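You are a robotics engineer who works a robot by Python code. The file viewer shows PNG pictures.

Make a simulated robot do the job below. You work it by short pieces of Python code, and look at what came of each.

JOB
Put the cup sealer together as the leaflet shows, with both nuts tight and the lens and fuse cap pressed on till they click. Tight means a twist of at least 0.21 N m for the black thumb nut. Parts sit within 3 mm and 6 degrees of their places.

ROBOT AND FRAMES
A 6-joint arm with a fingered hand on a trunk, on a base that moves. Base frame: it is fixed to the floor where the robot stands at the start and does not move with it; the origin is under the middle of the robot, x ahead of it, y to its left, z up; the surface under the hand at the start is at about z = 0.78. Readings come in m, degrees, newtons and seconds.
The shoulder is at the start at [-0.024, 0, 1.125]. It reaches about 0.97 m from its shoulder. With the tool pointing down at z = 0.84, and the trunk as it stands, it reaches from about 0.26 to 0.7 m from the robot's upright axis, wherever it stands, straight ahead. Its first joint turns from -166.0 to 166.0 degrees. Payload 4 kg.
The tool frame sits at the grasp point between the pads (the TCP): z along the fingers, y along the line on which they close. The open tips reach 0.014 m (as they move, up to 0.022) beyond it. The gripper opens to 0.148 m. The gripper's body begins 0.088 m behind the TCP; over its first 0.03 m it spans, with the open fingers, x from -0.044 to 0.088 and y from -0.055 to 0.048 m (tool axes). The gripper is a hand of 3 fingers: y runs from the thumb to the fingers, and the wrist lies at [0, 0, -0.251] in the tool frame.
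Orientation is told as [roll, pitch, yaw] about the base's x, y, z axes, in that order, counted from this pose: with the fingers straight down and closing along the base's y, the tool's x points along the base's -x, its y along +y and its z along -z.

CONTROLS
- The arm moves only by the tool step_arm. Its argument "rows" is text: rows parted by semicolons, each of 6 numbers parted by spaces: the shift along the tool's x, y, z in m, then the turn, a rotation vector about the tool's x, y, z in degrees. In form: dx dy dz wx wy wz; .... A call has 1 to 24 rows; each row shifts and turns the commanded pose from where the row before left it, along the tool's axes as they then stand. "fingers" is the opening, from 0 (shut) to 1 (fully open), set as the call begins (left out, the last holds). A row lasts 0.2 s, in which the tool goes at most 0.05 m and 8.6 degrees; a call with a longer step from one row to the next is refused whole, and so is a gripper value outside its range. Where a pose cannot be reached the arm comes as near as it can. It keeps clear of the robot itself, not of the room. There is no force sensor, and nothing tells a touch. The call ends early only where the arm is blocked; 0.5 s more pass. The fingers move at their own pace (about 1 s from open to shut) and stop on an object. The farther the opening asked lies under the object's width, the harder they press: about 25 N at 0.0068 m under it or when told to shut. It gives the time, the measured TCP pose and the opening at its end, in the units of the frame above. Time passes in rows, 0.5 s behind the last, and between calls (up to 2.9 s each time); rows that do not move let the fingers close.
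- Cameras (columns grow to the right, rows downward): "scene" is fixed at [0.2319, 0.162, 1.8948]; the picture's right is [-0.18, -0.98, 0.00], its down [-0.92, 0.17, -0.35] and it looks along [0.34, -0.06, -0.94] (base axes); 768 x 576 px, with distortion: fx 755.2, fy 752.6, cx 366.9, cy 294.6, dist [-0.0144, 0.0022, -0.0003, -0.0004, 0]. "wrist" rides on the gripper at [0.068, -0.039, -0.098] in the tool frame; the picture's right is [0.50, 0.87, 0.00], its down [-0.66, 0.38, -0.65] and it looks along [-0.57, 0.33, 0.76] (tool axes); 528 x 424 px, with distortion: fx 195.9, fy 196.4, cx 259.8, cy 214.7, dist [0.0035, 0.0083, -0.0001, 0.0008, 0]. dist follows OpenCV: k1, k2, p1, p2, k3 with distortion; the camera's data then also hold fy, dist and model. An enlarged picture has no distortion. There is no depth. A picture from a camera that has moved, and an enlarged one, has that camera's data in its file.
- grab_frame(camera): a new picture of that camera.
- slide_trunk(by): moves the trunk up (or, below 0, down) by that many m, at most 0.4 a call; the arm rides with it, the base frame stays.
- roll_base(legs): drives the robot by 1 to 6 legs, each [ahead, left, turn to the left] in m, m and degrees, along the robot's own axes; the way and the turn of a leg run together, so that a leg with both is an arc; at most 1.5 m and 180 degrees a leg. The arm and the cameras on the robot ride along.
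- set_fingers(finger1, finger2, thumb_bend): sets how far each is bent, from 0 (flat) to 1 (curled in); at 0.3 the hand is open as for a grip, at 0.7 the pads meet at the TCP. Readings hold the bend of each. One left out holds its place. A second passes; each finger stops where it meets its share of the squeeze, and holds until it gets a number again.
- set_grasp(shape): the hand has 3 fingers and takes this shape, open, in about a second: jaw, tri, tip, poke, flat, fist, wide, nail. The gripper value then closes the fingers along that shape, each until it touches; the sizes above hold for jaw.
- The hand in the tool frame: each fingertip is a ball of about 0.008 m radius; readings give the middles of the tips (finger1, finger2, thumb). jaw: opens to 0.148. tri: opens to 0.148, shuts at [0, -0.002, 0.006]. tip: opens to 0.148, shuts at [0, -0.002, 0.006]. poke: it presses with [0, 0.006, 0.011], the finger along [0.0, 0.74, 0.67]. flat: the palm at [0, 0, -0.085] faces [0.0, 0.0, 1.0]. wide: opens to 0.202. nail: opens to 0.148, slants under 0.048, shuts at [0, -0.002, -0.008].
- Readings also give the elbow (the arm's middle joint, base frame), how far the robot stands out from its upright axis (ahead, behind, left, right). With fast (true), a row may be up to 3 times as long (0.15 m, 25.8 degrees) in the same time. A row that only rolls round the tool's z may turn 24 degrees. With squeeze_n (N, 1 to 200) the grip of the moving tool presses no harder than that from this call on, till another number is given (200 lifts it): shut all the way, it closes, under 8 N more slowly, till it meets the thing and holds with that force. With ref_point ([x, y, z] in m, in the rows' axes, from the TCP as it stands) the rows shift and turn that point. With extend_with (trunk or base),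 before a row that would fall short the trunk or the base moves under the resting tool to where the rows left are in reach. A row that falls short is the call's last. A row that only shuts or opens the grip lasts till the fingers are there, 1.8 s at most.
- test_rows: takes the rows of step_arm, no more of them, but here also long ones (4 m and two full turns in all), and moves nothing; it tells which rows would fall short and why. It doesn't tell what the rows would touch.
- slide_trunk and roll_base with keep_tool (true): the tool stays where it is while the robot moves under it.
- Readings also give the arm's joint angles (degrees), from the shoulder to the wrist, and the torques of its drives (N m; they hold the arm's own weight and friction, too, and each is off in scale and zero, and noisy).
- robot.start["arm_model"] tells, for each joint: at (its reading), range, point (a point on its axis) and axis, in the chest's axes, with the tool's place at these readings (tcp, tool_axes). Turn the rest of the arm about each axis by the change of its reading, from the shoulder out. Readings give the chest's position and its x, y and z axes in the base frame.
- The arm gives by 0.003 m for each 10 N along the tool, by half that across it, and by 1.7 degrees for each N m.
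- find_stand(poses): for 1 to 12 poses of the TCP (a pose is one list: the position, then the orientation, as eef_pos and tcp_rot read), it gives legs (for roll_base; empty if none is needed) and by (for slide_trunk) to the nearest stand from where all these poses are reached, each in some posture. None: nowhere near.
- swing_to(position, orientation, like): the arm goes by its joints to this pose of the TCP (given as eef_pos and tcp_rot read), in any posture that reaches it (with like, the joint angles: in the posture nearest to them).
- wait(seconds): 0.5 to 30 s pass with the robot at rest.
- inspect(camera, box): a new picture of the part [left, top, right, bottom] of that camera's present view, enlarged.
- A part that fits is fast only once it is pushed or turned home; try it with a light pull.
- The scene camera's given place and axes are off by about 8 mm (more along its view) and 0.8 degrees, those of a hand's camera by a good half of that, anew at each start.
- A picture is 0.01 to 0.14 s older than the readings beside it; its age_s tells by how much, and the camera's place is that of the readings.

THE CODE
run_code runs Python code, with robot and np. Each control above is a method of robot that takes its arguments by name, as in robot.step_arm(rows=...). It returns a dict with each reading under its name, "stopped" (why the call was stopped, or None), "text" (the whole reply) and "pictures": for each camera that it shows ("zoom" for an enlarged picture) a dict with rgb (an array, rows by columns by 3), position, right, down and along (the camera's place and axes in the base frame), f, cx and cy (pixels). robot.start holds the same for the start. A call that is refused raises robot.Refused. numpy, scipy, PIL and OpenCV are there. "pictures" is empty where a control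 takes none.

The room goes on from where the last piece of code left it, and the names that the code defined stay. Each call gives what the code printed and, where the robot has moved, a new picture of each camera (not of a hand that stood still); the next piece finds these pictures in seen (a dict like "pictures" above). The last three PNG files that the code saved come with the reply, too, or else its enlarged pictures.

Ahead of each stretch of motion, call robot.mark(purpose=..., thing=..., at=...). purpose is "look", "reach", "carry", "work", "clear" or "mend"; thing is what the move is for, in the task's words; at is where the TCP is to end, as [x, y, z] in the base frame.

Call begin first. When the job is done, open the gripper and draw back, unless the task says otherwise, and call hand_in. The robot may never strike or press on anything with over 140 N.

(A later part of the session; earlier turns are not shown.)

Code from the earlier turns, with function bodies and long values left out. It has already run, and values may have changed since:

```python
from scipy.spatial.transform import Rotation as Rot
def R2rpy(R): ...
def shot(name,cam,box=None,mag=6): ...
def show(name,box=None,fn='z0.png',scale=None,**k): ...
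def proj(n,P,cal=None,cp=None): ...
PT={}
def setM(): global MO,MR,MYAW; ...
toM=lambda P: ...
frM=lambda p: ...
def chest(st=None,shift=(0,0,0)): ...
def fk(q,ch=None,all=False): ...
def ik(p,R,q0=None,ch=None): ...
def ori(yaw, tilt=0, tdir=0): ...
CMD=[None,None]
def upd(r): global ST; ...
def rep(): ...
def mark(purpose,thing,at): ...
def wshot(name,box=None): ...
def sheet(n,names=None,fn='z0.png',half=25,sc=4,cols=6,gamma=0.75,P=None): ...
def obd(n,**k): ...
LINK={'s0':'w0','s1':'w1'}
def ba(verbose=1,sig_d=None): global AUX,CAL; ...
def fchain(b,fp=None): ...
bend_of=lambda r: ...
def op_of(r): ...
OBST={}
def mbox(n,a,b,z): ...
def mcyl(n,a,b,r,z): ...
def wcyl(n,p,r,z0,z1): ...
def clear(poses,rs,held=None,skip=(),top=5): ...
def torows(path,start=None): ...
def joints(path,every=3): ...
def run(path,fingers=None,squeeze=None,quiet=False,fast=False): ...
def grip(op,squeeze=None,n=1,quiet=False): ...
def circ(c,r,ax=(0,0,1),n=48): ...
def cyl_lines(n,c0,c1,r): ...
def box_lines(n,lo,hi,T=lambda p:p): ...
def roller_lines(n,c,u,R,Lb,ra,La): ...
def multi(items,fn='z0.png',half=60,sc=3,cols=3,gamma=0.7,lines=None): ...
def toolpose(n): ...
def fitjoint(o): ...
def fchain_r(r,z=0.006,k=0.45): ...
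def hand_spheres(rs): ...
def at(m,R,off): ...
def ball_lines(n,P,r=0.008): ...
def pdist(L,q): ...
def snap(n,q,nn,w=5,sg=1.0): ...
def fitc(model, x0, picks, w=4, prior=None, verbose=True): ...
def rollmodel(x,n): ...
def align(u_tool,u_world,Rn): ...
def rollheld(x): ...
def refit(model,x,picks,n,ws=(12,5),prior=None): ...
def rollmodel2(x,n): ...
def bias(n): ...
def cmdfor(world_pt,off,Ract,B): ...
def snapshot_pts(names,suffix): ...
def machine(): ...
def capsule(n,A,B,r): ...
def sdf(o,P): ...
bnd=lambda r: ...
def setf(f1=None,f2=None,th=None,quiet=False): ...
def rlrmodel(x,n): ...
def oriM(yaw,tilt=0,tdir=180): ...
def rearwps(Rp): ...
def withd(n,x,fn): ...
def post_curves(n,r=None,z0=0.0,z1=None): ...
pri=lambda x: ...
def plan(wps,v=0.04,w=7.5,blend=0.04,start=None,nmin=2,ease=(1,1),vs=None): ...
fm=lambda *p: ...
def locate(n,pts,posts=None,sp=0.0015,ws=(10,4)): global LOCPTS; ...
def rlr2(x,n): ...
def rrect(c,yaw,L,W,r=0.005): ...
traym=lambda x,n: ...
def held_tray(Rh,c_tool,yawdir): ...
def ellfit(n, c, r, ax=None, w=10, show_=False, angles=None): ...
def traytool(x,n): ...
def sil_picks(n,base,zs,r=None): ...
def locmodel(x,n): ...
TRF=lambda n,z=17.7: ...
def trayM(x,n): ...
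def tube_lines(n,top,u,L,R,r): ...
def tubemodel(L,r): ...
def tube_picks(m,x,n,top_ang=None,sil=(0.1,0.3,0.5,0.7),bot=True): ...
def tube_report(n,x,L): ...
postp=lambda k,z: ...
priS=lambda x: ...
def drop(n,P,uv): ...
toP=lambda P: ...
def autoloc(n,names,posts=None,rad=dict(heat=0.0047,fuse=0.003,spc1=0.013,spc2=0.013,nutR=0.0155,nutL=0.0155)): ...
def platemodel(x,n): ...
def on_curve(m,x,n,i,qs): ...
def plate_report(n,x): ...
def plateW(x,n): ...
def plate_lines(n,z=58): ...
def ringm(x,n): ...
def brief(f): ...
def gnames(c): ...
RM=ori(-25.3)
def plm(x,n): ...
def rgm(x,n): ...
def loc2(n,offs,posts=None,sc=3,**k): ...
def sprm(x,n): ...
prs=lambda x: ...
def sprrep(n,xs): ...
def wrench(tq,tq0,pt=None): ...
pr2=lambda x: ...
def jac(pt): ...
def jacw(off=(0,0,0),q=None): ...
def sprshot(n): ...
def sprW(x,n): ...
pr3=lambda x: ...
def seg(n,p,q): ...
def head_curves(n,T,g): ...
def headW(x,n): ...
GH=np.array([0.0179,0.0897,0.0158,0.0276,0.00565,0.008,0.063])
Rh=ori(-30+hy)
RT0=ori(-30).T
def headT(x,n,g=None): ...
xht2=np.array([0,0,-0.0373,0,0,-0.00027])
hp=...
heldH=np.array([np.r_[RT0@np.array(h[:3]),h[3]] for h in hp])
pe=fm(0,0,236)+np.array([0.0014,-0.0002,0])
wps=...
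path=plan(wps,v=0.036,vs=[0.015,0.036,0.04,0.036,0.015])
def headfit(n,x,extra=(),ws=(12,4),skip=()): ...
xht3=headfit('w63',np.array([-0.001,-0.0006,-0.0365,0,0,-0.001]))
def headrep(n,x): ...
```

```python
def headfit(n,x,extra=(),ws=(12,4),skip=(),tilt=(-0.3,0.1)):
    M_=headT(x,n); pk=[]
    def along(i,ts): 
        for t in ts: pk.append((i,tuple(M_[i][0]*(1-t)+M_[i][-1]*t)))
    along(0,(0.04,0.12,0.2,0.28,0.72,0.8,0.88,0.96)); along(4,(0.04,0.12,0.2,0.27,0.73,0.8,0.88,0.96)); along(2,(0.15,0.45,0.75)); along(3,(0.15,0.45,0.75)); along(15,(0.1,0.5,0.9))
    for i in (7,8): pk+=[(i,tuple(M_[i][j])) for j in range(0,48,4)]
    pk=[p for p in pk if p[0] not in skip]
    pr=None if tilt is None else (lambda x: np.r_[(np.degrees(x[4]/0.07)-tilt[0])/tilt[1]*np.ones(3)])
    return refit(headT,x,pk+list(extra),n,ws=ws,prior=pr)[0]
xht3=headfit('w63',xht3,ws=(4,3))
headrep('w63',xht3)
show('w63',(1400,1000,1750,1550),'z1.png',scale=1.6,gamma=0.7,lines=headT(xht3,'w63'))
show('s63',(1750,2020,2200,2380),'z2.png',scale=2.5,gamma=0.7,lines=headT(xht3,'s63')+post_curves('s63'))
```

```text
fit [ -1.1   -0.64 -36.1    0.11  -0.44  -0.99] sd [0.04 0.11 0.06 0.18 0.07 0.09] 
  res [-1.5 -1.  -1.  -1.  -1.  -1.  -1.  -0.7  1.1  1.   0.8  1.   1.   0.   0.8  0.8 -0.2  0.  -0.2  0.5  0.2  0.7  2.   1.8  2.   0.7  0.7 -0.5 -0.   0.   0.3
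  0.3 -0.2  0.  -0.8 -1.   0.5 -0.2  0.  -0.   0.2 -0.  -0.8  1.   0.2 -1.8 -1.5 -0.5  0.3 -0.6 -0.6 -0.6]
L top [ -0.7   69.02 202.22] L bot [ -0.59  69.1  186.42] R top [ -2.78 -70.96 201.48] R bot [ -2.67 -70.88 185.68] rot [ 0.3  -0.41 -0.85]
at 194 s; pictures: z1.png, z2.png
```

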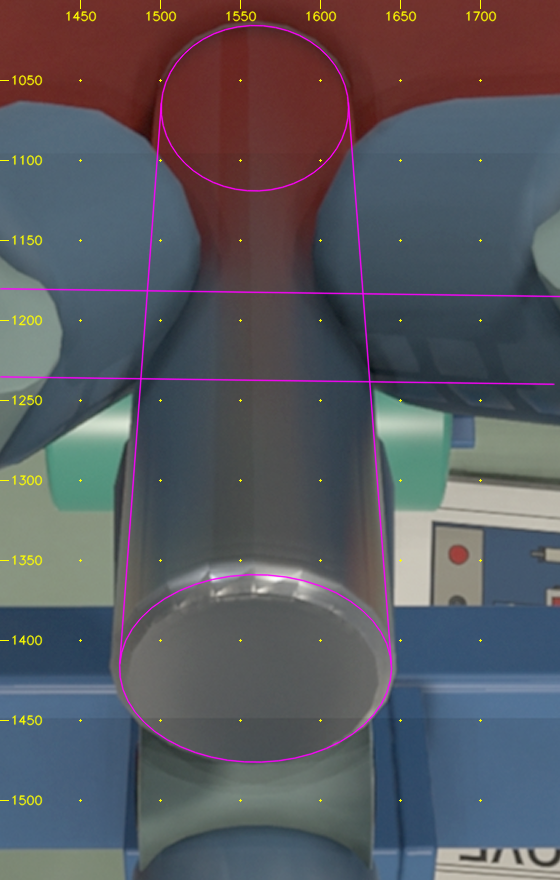

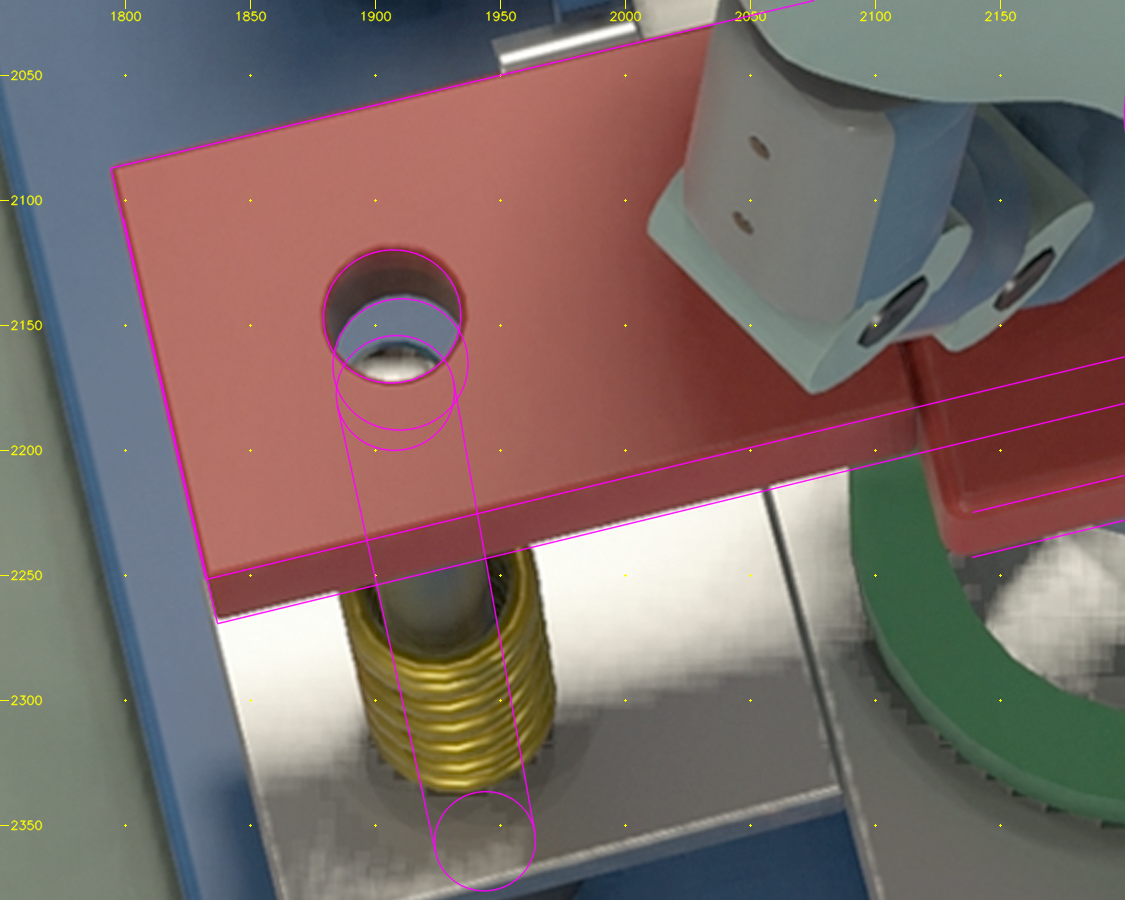

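```python
def headcmd(n,x,zb,da=0,db=0,thick=None):
    B_=bias(n); Rx=RT0@Rot.from_rotvec(x[3:6]/0.07).as_matrix()
    Ract=MR@Rx.T
    off=RT0@x[:3]+Rx@np.array([0,0,-(GH[2] if thick is None else thick)])
    return cmdfor(fm(da,db,zb),off,Ract,B_)
c1=headcmd('w63',xht3,179.0,db=-0.2); print(c1[0],R2rpy(c1[1]),CMD[0])
run(plan([(c1[0],c1[1],0.001),(c1[0]+[0,0,-0.007],c1[1])],v=0.004,vs=[0.004,0.003],w=1))
wshot('w64'); shot('s64','scene',box=(280,320,400,420)); LINK['s64']='w64'
show('w64',(700,600,2450,1700),'z1.png',scale=0.85,gamma=0.7,lines=headT(xht3,'w64'))
sheet('w64',['spc1','spc2','nutR','nutL','fuse','heat','barL','barC','lens'],'z0.png',half=50,sc=3,cols=5)
```

```text
[0.4857 0.1001 1.029 ] [ -0.4645   0.2109 -24.448 ] [0.4838 0.0989 1.0361]
t=195.9 p=[0.4845 0.1003 1.0227] rot=[-0.3, 0.2, -24.4] gap=0.014 bend=[0.68, 0.69, 0.66] stop=None
   err mm=[-1.2  0.2  0.7] deg=[ 0.15 -0.08  0.05]
   q=[-13.9, 10.6, 0.0, 112.5, -2.6, 49.8, -50.1] tq=[0.08, -16.2, -0.48, -6.87, -0.19, -0.08, -0.19]
   tips=[[0.0121, 0.0057, 0.005], [-0.0102, 0.005, 0.0042], [0.0005, -0.0139, 0.0044]] chest=[0.0277, -0.0012, 1.1299]
w64 mount as told [ 0.069  -0.041  -0.0986] [ 0.07 -0.02 -0.04]
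at 196 s; pictures: scene, wrist, z1.png, z0.png
```

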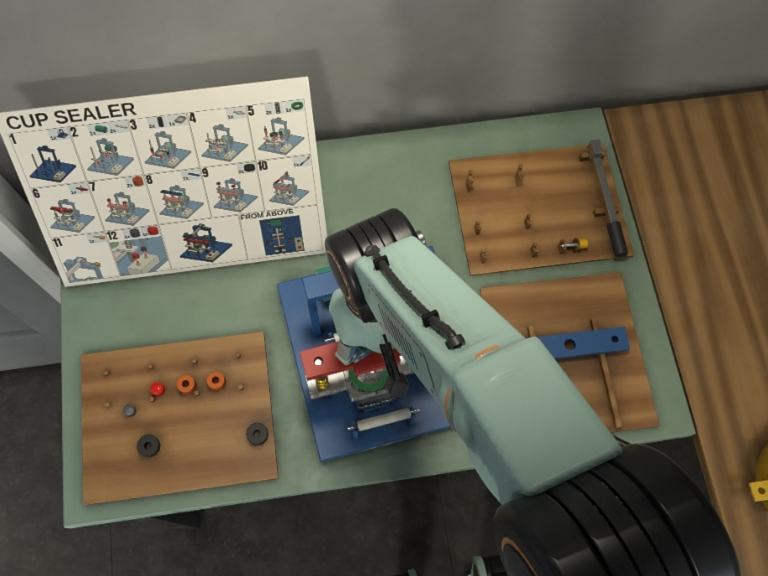

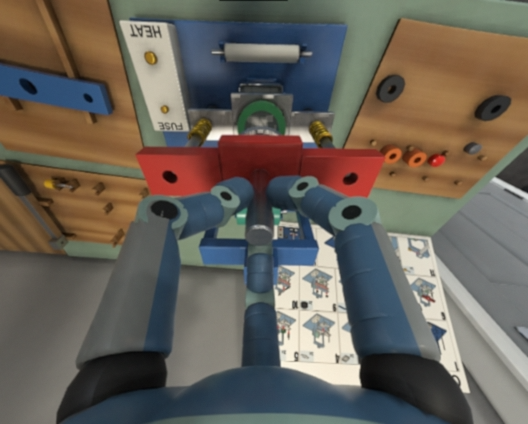

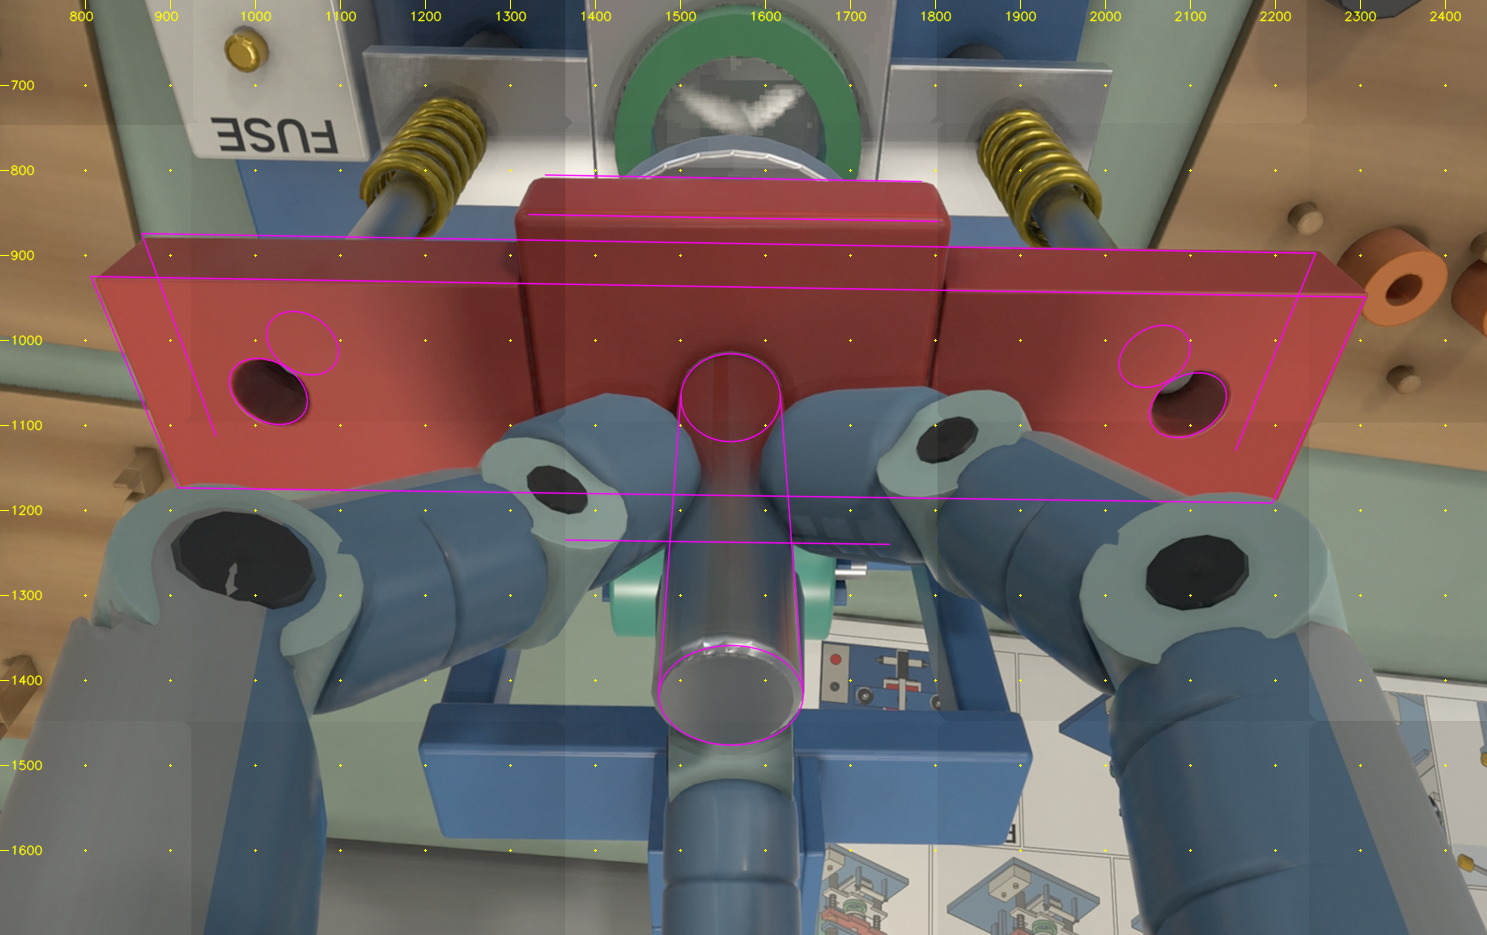

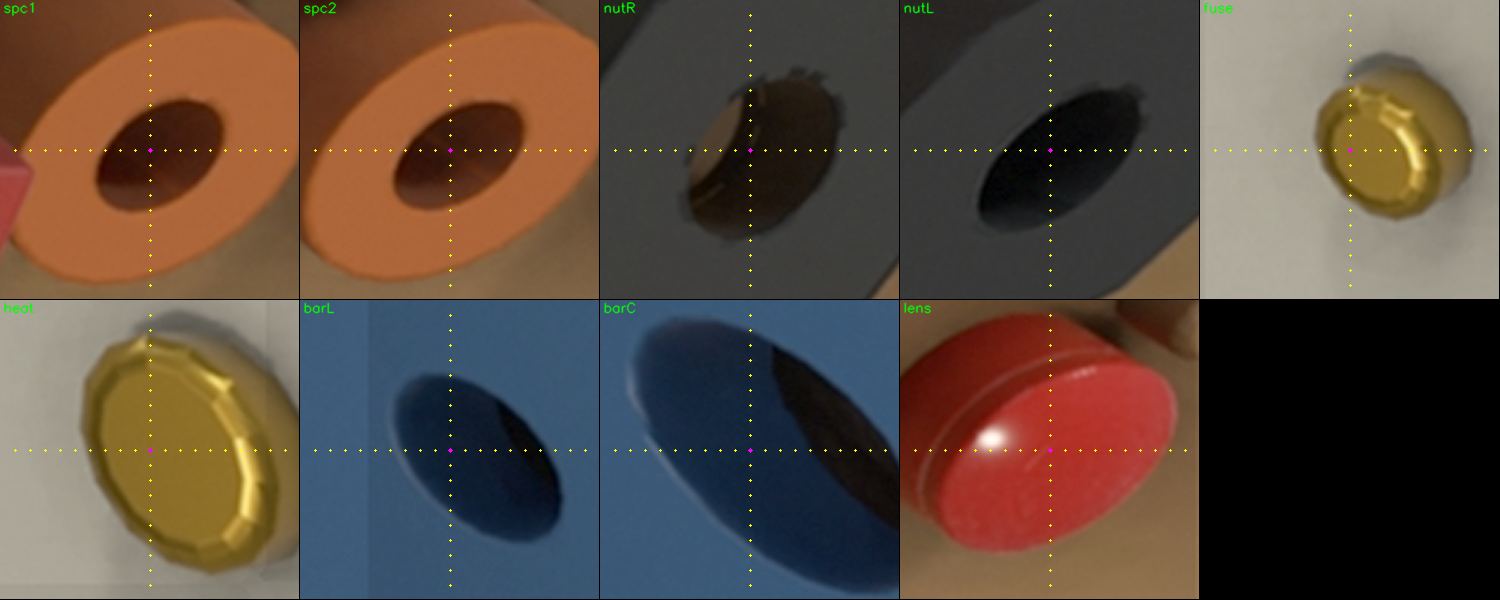

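```python
loc2('w64',dict(spc1=(10,5),spc2=(9,5),nutR=(13,8),nutL=(9,9),fuse=(21,7),heat=(21,8),barL=(27,8),barC=(24,7),lens=(6,6)),posts=[[113,118,123],[113,118,123]],ws=(5,3))
xht4=headfit('w64',xht3,ws=(5,3)); headrep('w64',xht4)
show('s64',(1800,2090,2050,2300),'z2.png',scale=4.5,gamma=0.7,lines=headT(xht4,'s64')[:9]+[proj('s64',circ(PT['postL'],0.004))])
```

```text
fit [-1.08 -1.11  0.25 -0.56 -3.2   0.28  4.96] sd [0.15 0.1  0.13 0.38 0.9  0.3  0.04] 
  res [-0.2  0.3 -0.2 -0.2  0.3  0.2  0.1 -0.1 -0.4  0.7  1.2  1.7 -2.  -1.   0.7 -0.1 -0.  -0.2  1.7  0.  -0.3  0.  -0.5  0.5 -0.2 -1.6  0.1 -1.4 -0.2  2.4 -0.7
 -0.7  0.2 -0.2 -1.2  0.1  0.1]
bias vs cmd [-2.29 -0.88  0.93] [ 0.11 -0.26  0.06]
fit [ -1.09  -0.53 -36.13   0.58  -0.46  -0.45] sd [0.04 0.11 0.06 0.18 0.08 0.09] 
  res [-1.8 -1.5 -1.  -1.8 -1.2 -1.  -1.  -1.   1.2  1.2  0.5  1.2  1.3  0.5  1.   1.   0.3  0.1 -0.4  0.   0.   0.8  2.2  2.   2.   0.7  1.2 -0.3  0.2  1.   0.5
  0.3 -0.4  0.3 -0.7 -0.5  0.7 -0.  -0.3 -1.2  0.5  0.1 -0.4  1.   0.5 -1.5 -1.  -0.6  0.9 -0.8 -0.8 -0.8]
L top [ -0.82  69.29 187.06] L bot [ -0.76  69.36 171.26] R top [  0.53 -70.7  186.42] R bot [  0.59 -70.63 170.62] rot [ 0.26 -0.23  0.55]
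at 196 s; pictures: z2.png
```

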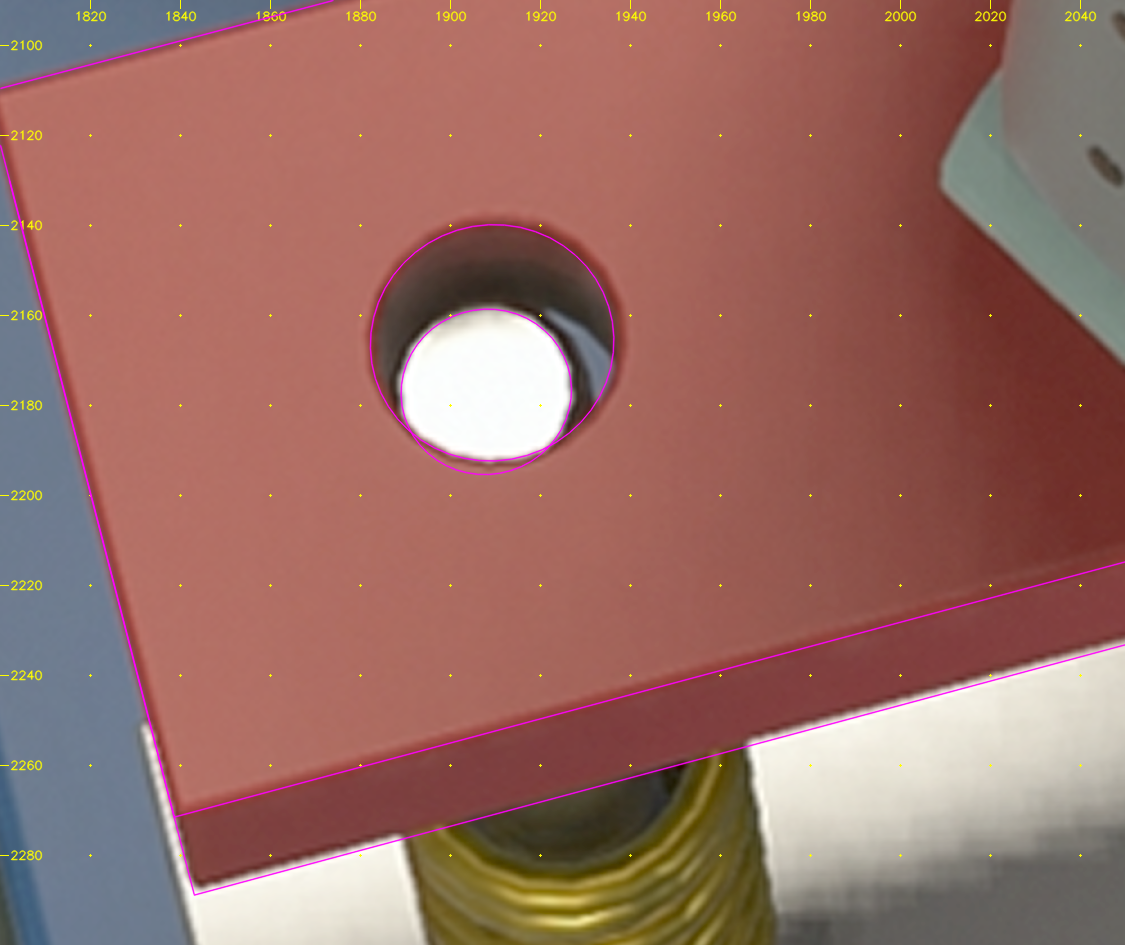

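```python
c1=headcmd('w64',xht4,168.0); print(c1[0],R2rpy(c1[1]),CMD[0])
run(plan([(c1[0],c1[1],0.001),(c1[0]+[0,0,-0.009],c1[1])],v=0.004,vs=[0.003,0.004],w=1))
wshot('w65'); shot('s65','scene',box=(280,320,400,420)); LINK['s65']='w65'
multi([('w65',1010,1060),('w65',2100,1075),('s65',1910,2177)],'z1.png',half=70,sc=3.5 if False else 3,cols=3,gamma=0.6)
sheet('w65',['spc1','spc2','nutR','nutL','fuse','heat','barL','barC','lens','postL','postR'],'z0.png',half=50,sc=3,cols=4)
```

```text
[0.4859 0.101  1.0191] [ -0.8088   0.2822 -25.0001] [0.4857 0.1001 1.022 ]
t=197.2 p=[0.4845 0.0998 1.0101] rot=[-0.9, 0.0, -24.9] gap=0.014 bend=[0.68, 0.69, 0.66] stop=None
   err mm=[-1.4 -1.2  0. ] deg=[-0.2  -0.22  0.1 ]
   q=[-14.1, 12.0, 0.0, 113.0, -3.3, 48.2, -48.8] tq=[-0.08, -16.65, -0.46, -6.85, -0.16, -0.08, -0.18]
   tips=[[0.0121, 0.0057, 0.005], [-0.0102, 0.005, 0.0042], [0.0005, -0.0139, 0.0044]] chest=[0.0277, -0.0012, 1.1299]
w65 mount as told [ 0.0686 -0.0397 -0.0993] [-0.1   0.09  0.01]
Traceback (most recent call last):
  File "code157", line 5, in <module>
    multi([('w65',1010,1060),('w65',2100,1075),('s65',1910,2177)],'z1.png',half=70,sc=3.5 if False else 3,cols=3,gamma=0.6)
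    ~~~~~^^^^^^^^^^^^^^^^^^^^^^^^^^^^^^^^^^^^^^^^^^^^^^^^^^^^^^^^^^^^^^^^^^^^^^^^^^^^^^^^^^^^^^^^^^^^^^^^^^^^^^^^^^^^^^^^^^
  File "code26", line 4, in multi
    for n,(u,v) in items:
        ^^^^^^^
ValueError: too many values to unpack (expected 2)
at 197 s; pictures: scene, wrist, 2323_zoom.png, 2324_zoom.png, 2325_zoom.png
```

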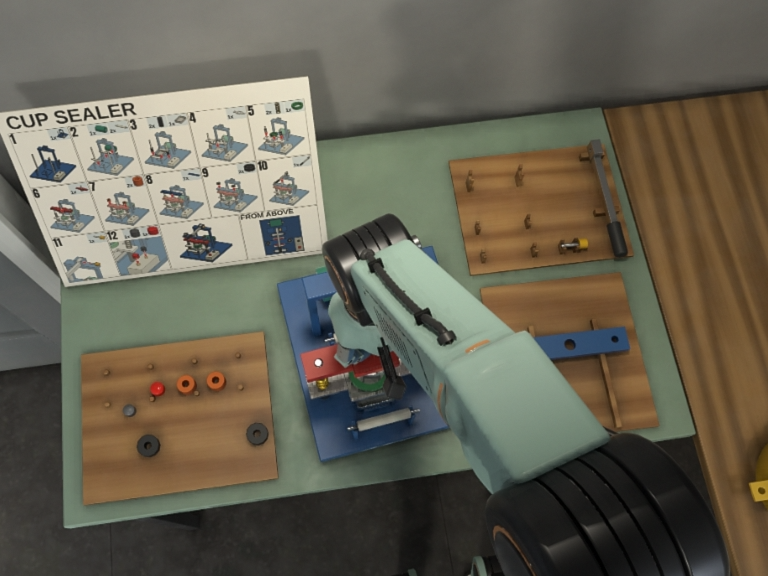

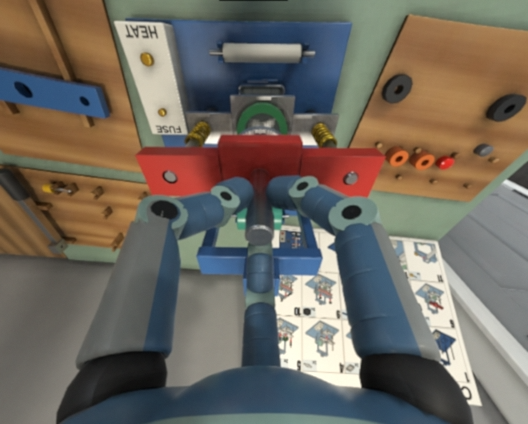

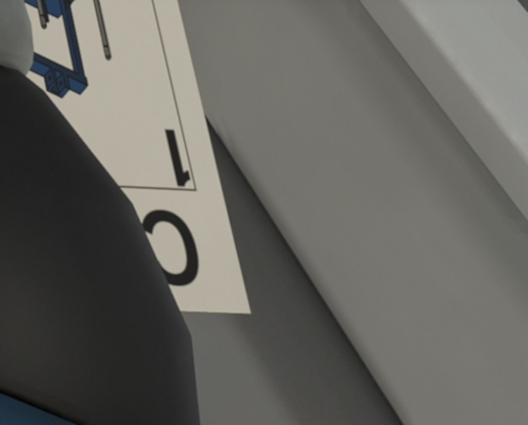

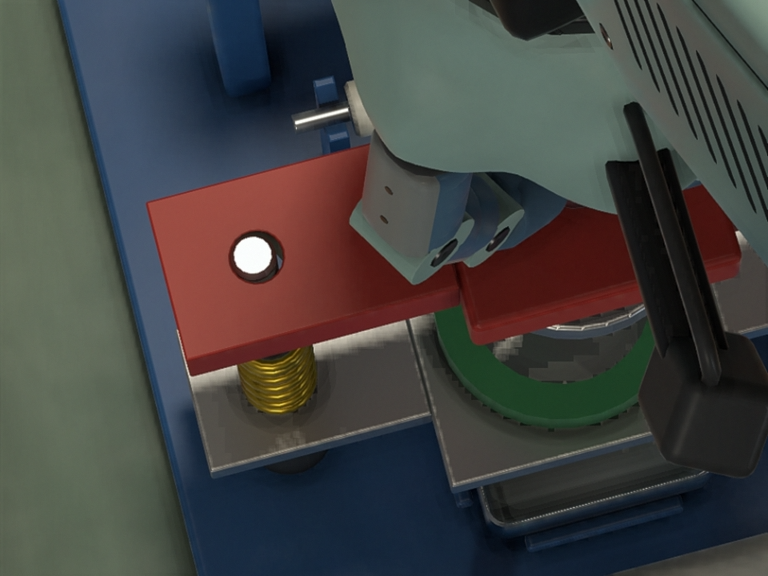

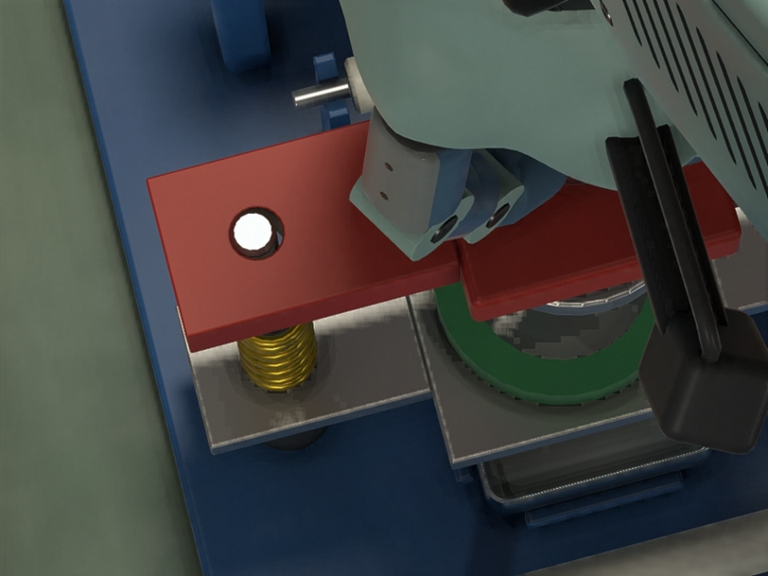

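```python
multi([('w65',(1015,1060)),('w65',(2100,1075)),('s65',(1910,2177))],'z1.png',half=60,sc=4,cols=3,gamma=0.6)
sheet('w65',['spc1','spc2','nutR','nutL','fuse','heat','barL','barC','lens','postL','postR'],'z0.png',half=50,sc=3,cols=4)
```

```text
at 197 s; pictures: z1.png, z0.png
```

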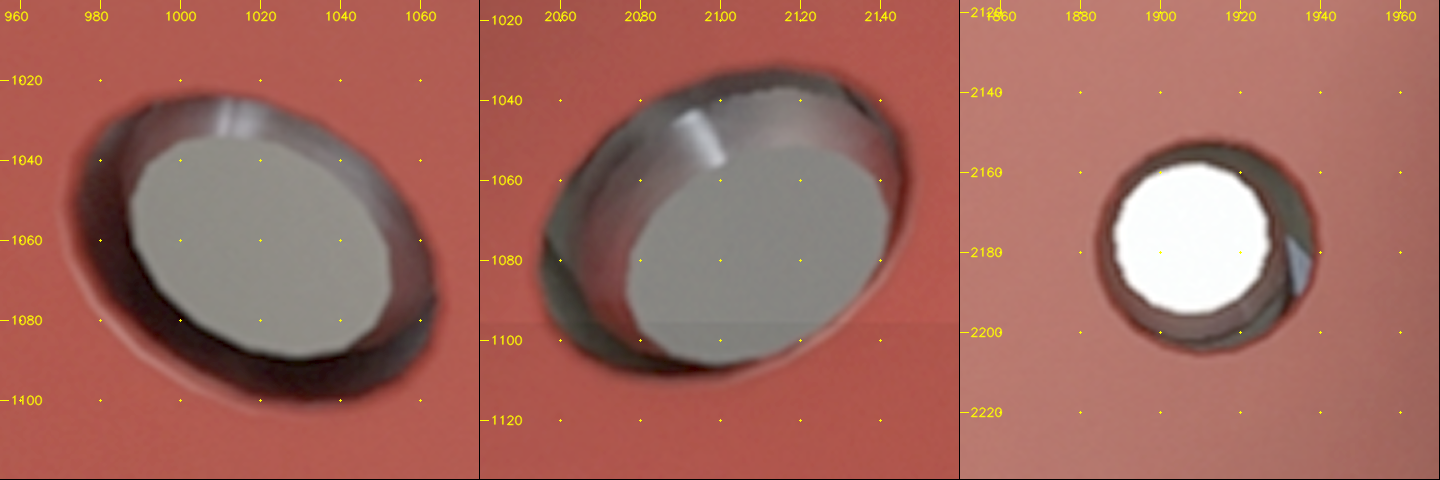

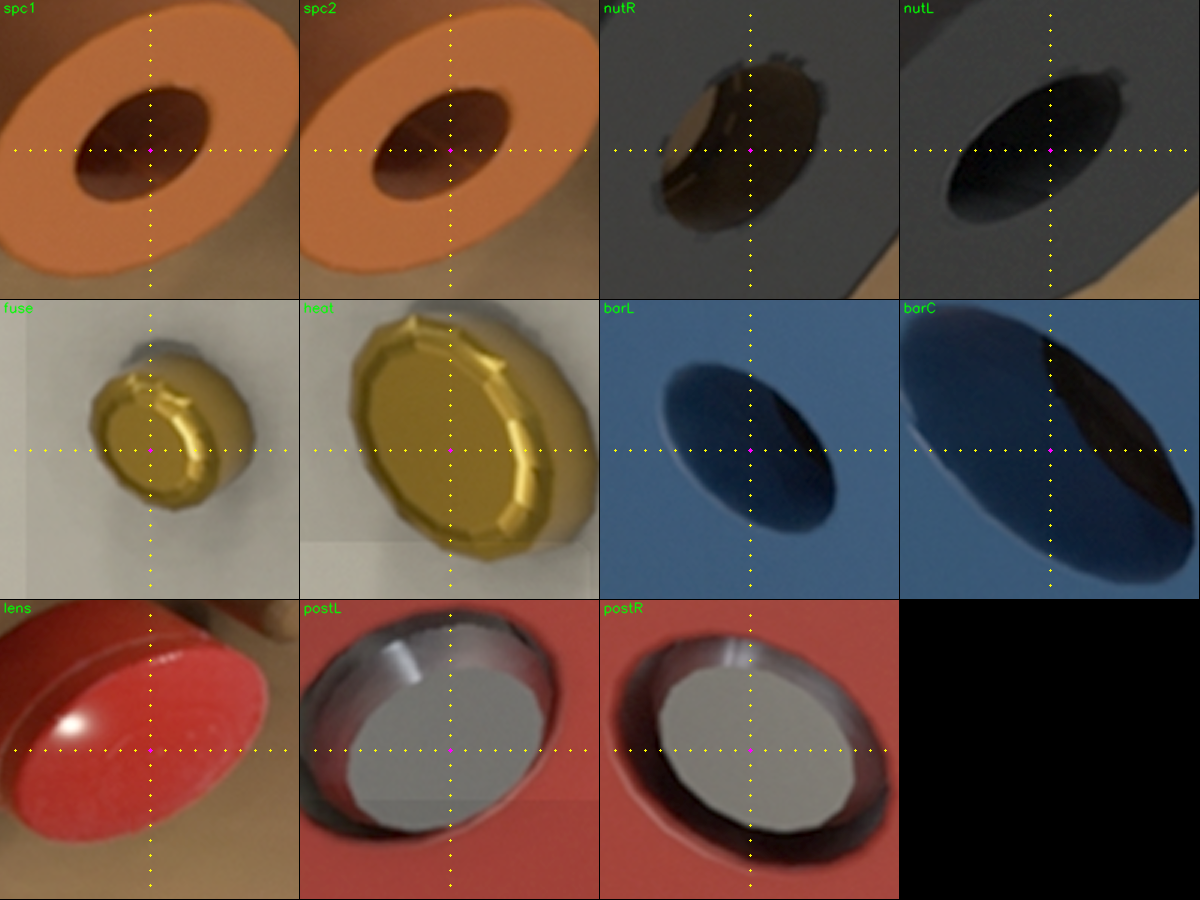

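```python
loc2('w65',dict(spc1=(-7,-6),spc2=(-8,-6),nutR=(-10,-3),nutL=(-16,-3),fuse=(-3,-4),heat=(-7,-8),barL=(-1,-2),barC=(-4,-5),lens=(-9,-5),postL=(-5,-1),postR=(6,-2)),posts=None)
xht5=headfit('w65',xht4,ws=(5,3)); headrep('w65',xht5)
tp,tR=toolpose('w65'); print(toM(tp)*1e3)
multi([('w65',(1015,1060)),('w65',(2100,1075)),('s65',(1910,2177))],'z1.png',half=60,sc=4,cols=3,gamma=0.6,lines={n:headT(xht5,n)[:9]+[proj(n,circ(PT[k],0.004)) for k in ('postL','postR')] for n in ('w65','s65')})
```

```text
fit [-0.27 -0.06  0.54  1.49 -2.08  0.47  4.95] sd [0.13 0.1  0.1  0.35 0.77 0.29 0.05] 
  res [-0.   0.4 -0.1 -0.   0.6  0.4  0.3 -0.1  0.2  0.6  1.8  1.5 -1.2 -1.3 -0.2 -0.  -0.1 -0.6 -0.2 -1.  -0.5  0.3 -0.2 -0.   0.4  0.6 -0.8  0.2  0. ]
bias vs cmd [-1.7  -1.22  0.57] [-0.12 -0.34  0.13]
fit [ -1.16  -0.64 -36.23   0.58  -0.42  -0.16] sd [0.04 0.12 0.06 0.18 0.07 0.1 ] 
  res [-1.3 -1.3 -1.  -1.4  3.3 -1.4 -1.6 -1.5  1.2  1.2  0.5  1.   0.5 -0.2 -0.6  0.4 -0.2 -0.4 -0.6  0.8  0.6  1.1  1.8  1.7  1.5 -0.8  2.  -3.2 -3.3  0.9  1.2
  0.3 -0.8 -0.  -0.7 -1.9  3.3  0.6  0.8  0.8 -1.   0.5 -0.3  1.   0.3 -1.7 -1.2 -0.2  0.8 -0.4 -0.4 -0.4]
L top [  0.16  69.36 174.07] L bot [  0.17  69.29 158.27] R top [  0.9  -70.64 174.62] R bot [  0.9  -70.7  158.82] rot [-0.23 -0.02  0.3 ]
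[  1.8805   0.4536 210.5582]
at 197 s; pictures: z1.png
```

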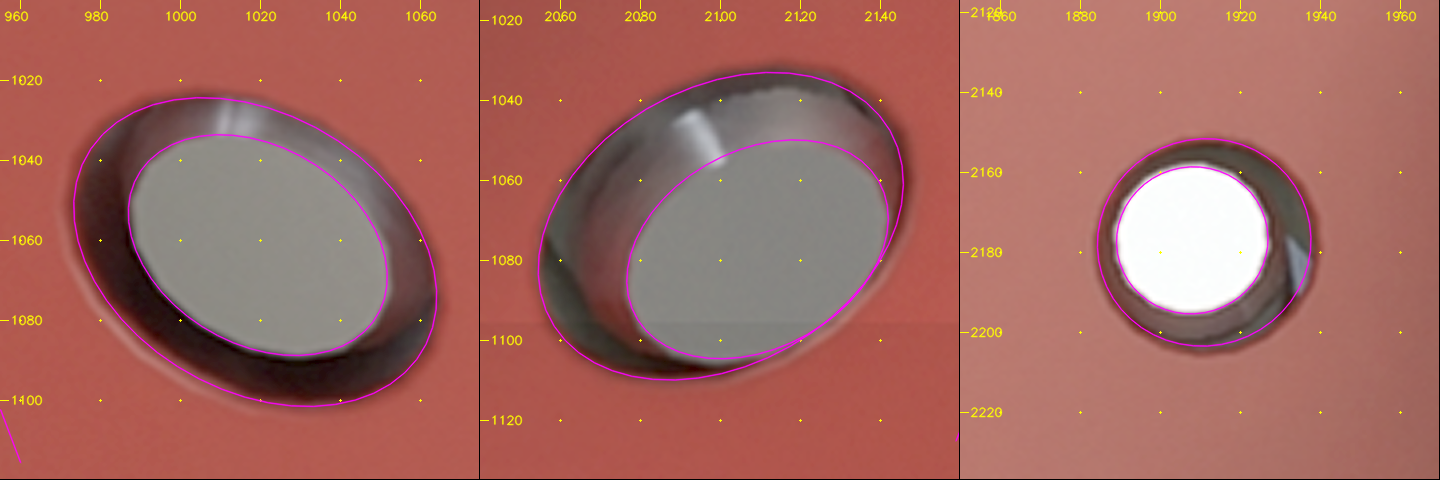

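```python
c0=CMD[0].copy(); Rn=Rot.from_euler('z',-0.3,degrees=True).as_matrix()@CMD[1]
p1=c0+MR@np.array([-0.0004,0.0008,-0.0003])
run([(p1,Rn),(p1+[0,0,-0.0005],Rn),(p1+[0,0,-0.002],Rn),(p1+[0,0,-0.0037],Rn),(p1+[0,0,-0.0055],Rn)])
wshot('w66',box=(90,60,440,330)); shot('s66','scene',box=(280,320,400,410)); LINK['s66']='w66'
xht6=headfit('w66',xht5,ws=(12,4)); 
multi([('w66',(1015,1060)),('w66',(2100,1075)),('s66',(1910,2177))],'z1.png',half=60,sc=4,cols=3,gamma=0.6,lines={n:headT(xht5,n)[:9] for n in ('w66',)})
```

```text
t=198.6 p=[0.4846 0.1003 1.0051] rot=[-0.9, 0.0, -25.4] gap=0.014 bend=[0.68, 0.69, 0.66] stop=None
   err mm=[-0.9 -1.4  0.8] deg=[-0.2  -0.22 -0.1 ]
   q=[-14.3, 12.5, 0.0, 113.3, -3.3, 47.4, -48.1] tq=[0.0, -16.35, -0.51, -6.82, -0.08, -0.09, -0.23]
   tips=[[0.0121, 0.0057, 0.005], [-0.0102, 0.005, 0.0042], [0.0005, -0.0139, 0.0044]] chest=[0.0276, -0.0012, 1.1299]
w66 mount as told [ 0.0699 -0.0382 -0.0979] [-0.17  0.06  0.03]
fit [ -1.25  -0.54 -35.99   0.35  -0.47  -0.11] sd [0.04 0.13 0.07 0.19 0.08 0.1 ] 
  res [-1.4 -1.1 -1.  -1.5 -1.2 -1.1 -1.3 -1.5  1.5  1.3  0.3  1.1  1.  -0.2 -0.2  0.6  0.7  0.6  0.2 -0.7 -0.8 -0.4  2.1  1.8  1.8  2.6  1.2  1.9 -3.1  1.2  1.6
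 -1.8  0.3  0.4  4.1  2.  -2.9  1.1  1.   1.7  1.4  2.3  2.   2.8  2.3  1.6  2.8  0.7  0.5 -0.9 -0.9 -0.9]
at 199 s; pictures: scene, wrist, z1.png
```

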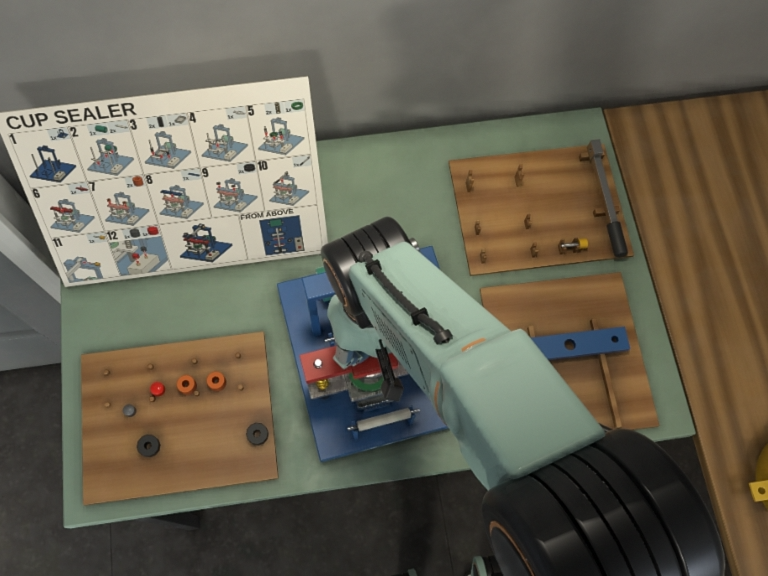

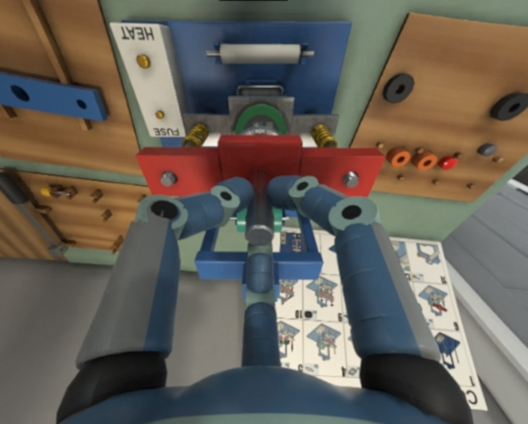

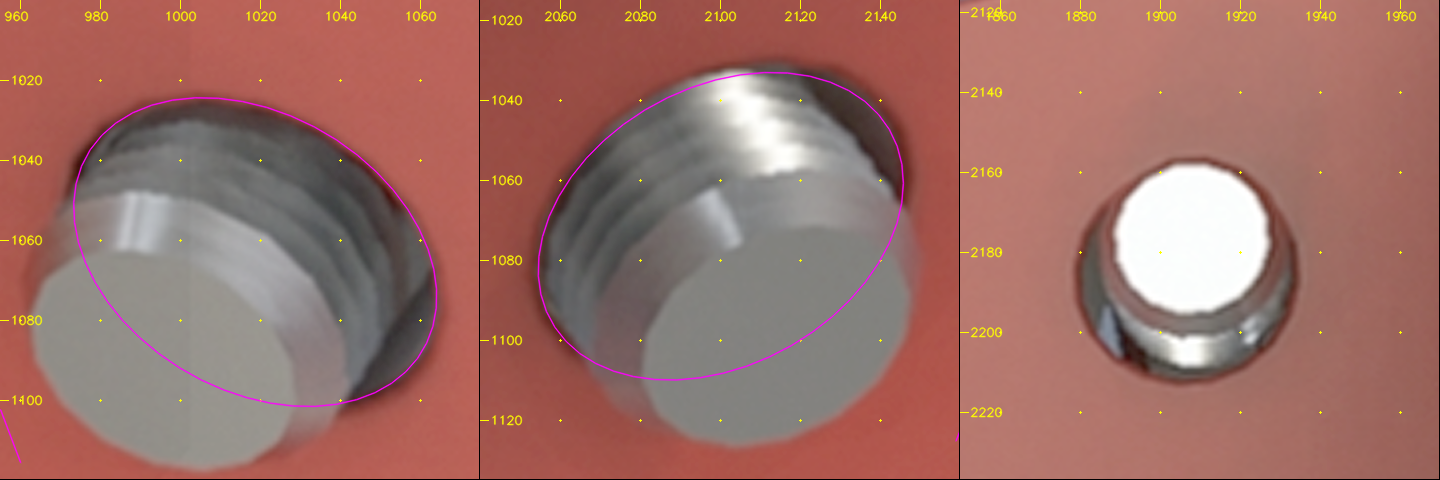

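```python
c0=CMD[0].copy(); Rn=CMD[1].copy()
d_=MR@np.array([-0.0002,-0.0005,0])
path=plan([(c0+d_+[0,0,-0.012],Rn,0.003),(c0+d_+[0,0,-0.040],Rn,0.003),(c0+d_+[0,0,-0.0495],Rn)],v=0.012,vs=[0.006,0.012,0.005])
clear(path,0.013); print(len(path))
run(path)
wshot('w67'); shot('s67','scene',box=(280,320,400,410)); LINK['s67']='w67'
xht7=headfit('w67',xht5,ws=(12,4),skip=(7,8)); headrep('w67',xht7)
show('w67',(700,600,2450,1700),'z1.png',scale=0.85,gamma=0.7,lines=headT(xht5,'w67')[:9])
```

```text
clear: [('postL', np.float64(25.2), 'f11', 7), ('clevis', np.float64(26.4), 'f20', 4), ('beam', np.float64(27.4), 'f20', 7), ('postR', np.float64(29.1), 'th1', 7), ('sprLm', np.float64(56.3), 'f12', 7)]
8
t=200.7 p=[0.4847 0.1012 0.9595] rot=[-0.8, -0.1, -25.3] gap=0.0141 bend=[0.68, 0.69, 0.66] stop=None
   err mm=[-0.6 -0.   4.7] deg=[-0.16 -0.35 -0.  ]
   q=[-14.1, 17.1, 0.0, 115.4, -3.8, 40.5, -47.7] tq=[0.22, -11.8, -0.36, -3.83, 0.01, -0.02, -0.25]
   tips=[[0.0113, 0.0056, 0.0051], [-0.0102, 0.005, 0.0042], [0.0005, -0.0139, 0.0044]] chest=[0.0271, -0.0014, 1.13]
w67 mount as told [ 0.0694 -0.0397 -0.0979] [-0.07  0.11  0.06]
fit [ -1.39  -0.82 -35.44   1.14  -0.42   0.14] sd [0.05 0.77 0.09 0.91 0.07 0.38] 
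  res [-0.8 -0.8 -0.5 -1.2 -0.7 -0.7 -0.7 -0.7 -0.3  1.  -0.3  1.   0.8  0.   1.  -0.5 -0.1  0.2 -0.6  0.1  0.1  0.3  1.   2.   1.  -0.4 -0.4 -0.4]
L top [  0.74  70.59 124.24] L bot [  0.75  70.65 108.44] R top [  1.02 -69.4  123.77] R bot [  1.03 -69.35 107.97] rot [ 0.19 -0.03  0.11]
at 201 s; pictures: scene, wrist, z1.png
```

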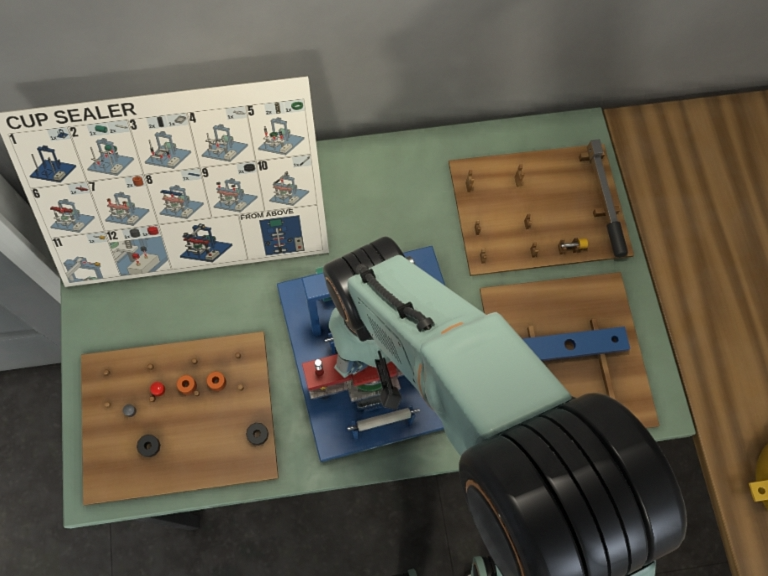

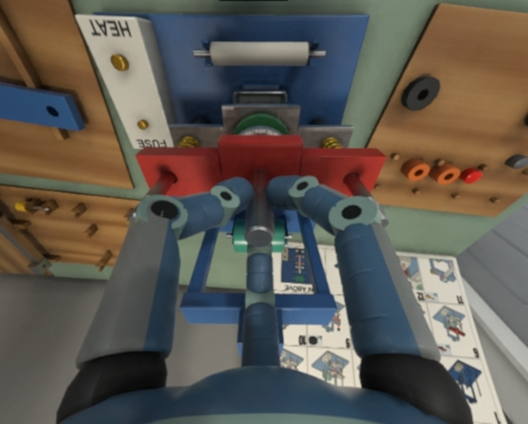

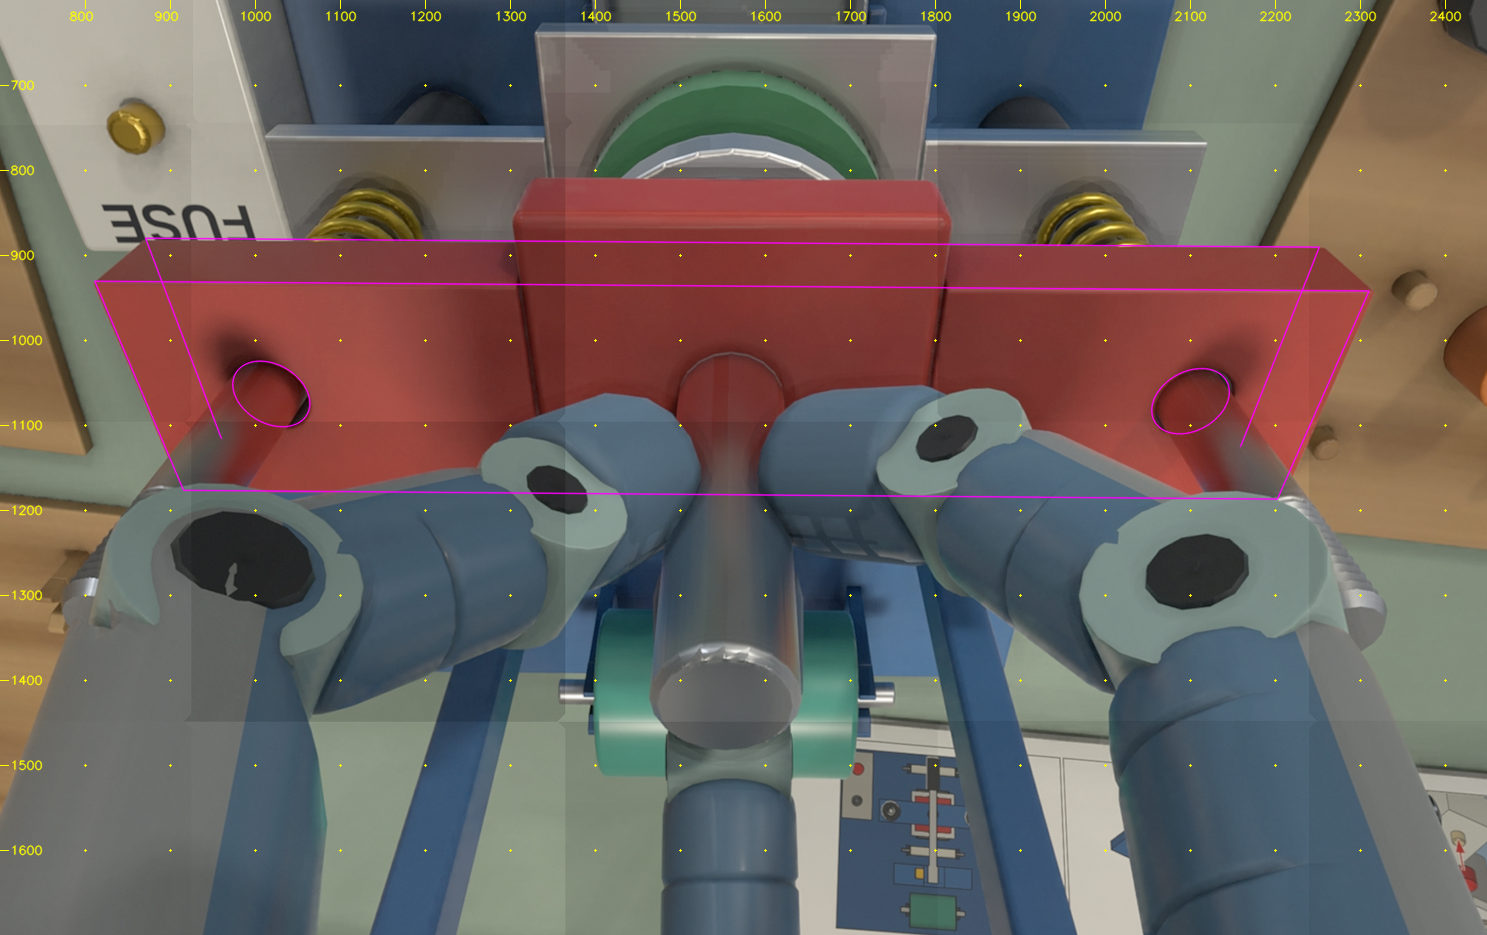

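```python
pu=fm(1,0,213)
mark('clear','red head',pu)
run([(CMD[0]+[0,0,0.002],CMD[1]),(CMD[0]+[0,0,0.004],CMD[1])]+plan([(pu,RM)],start=(CMD[0]+[0,0,0.004],CMD[1]),v=0.025),fingers=op_of(0.027))
wshot('w68'); shot('s68','scene',box=(280,320,400,410)); LINK['s68']='w68'
sheet('w68',['spc1','spc2','nutR','nutL','fuse','heat','barL','barC','lens','postL','postR'],'z0.png',half=50,sc=3,cols=4)
def headM(x,n):
    Rx=MR@Rot.from_rotvec(x[3:6]/0.07).as_matrix()
    return head_curves(n,lambda a,b,z: frM(x[:3])+Rx@np.array([a,b,z]),GH)
show('w68',(700,600,2450,1700),'z1.png',scale=0.85,gamma=0.7,lines=headM(np.array([0,0,0.1235,0,0,0]),'w68'))
```

```text
t=202.3 p=[0.4826 0.0984 1.0145] rot=[0.3, 0.1, -25.3] gap=0.0392 bend=[0.6, 0.6, 0.59] stop=None
   err mm=[-0.8 -0.8  1.4] deg=[ 0.31 -0.04 -0.  ]
   q=[-13.6, 10.9, 0.0, 113.8, -2.0, 47.8, -49.7] tq=[-0.44, -14.38, -0.45, -6.09, -0.15, -0.01, -0.26]
   tips=[[0.024, 0.0134, 0.0062], [-0.0231, 0.0132, 0.006], [0.0002, -0.0267, 0.0055]] chest=[0.0275, -0.0013, 1.1299]
w68 mount as told [ 0.0702 -0.0402 -0.098 ] [ 0.06 -0.01  0.05]
at 202 s; pictures: scene, wrist, z0.png, z1.png
```

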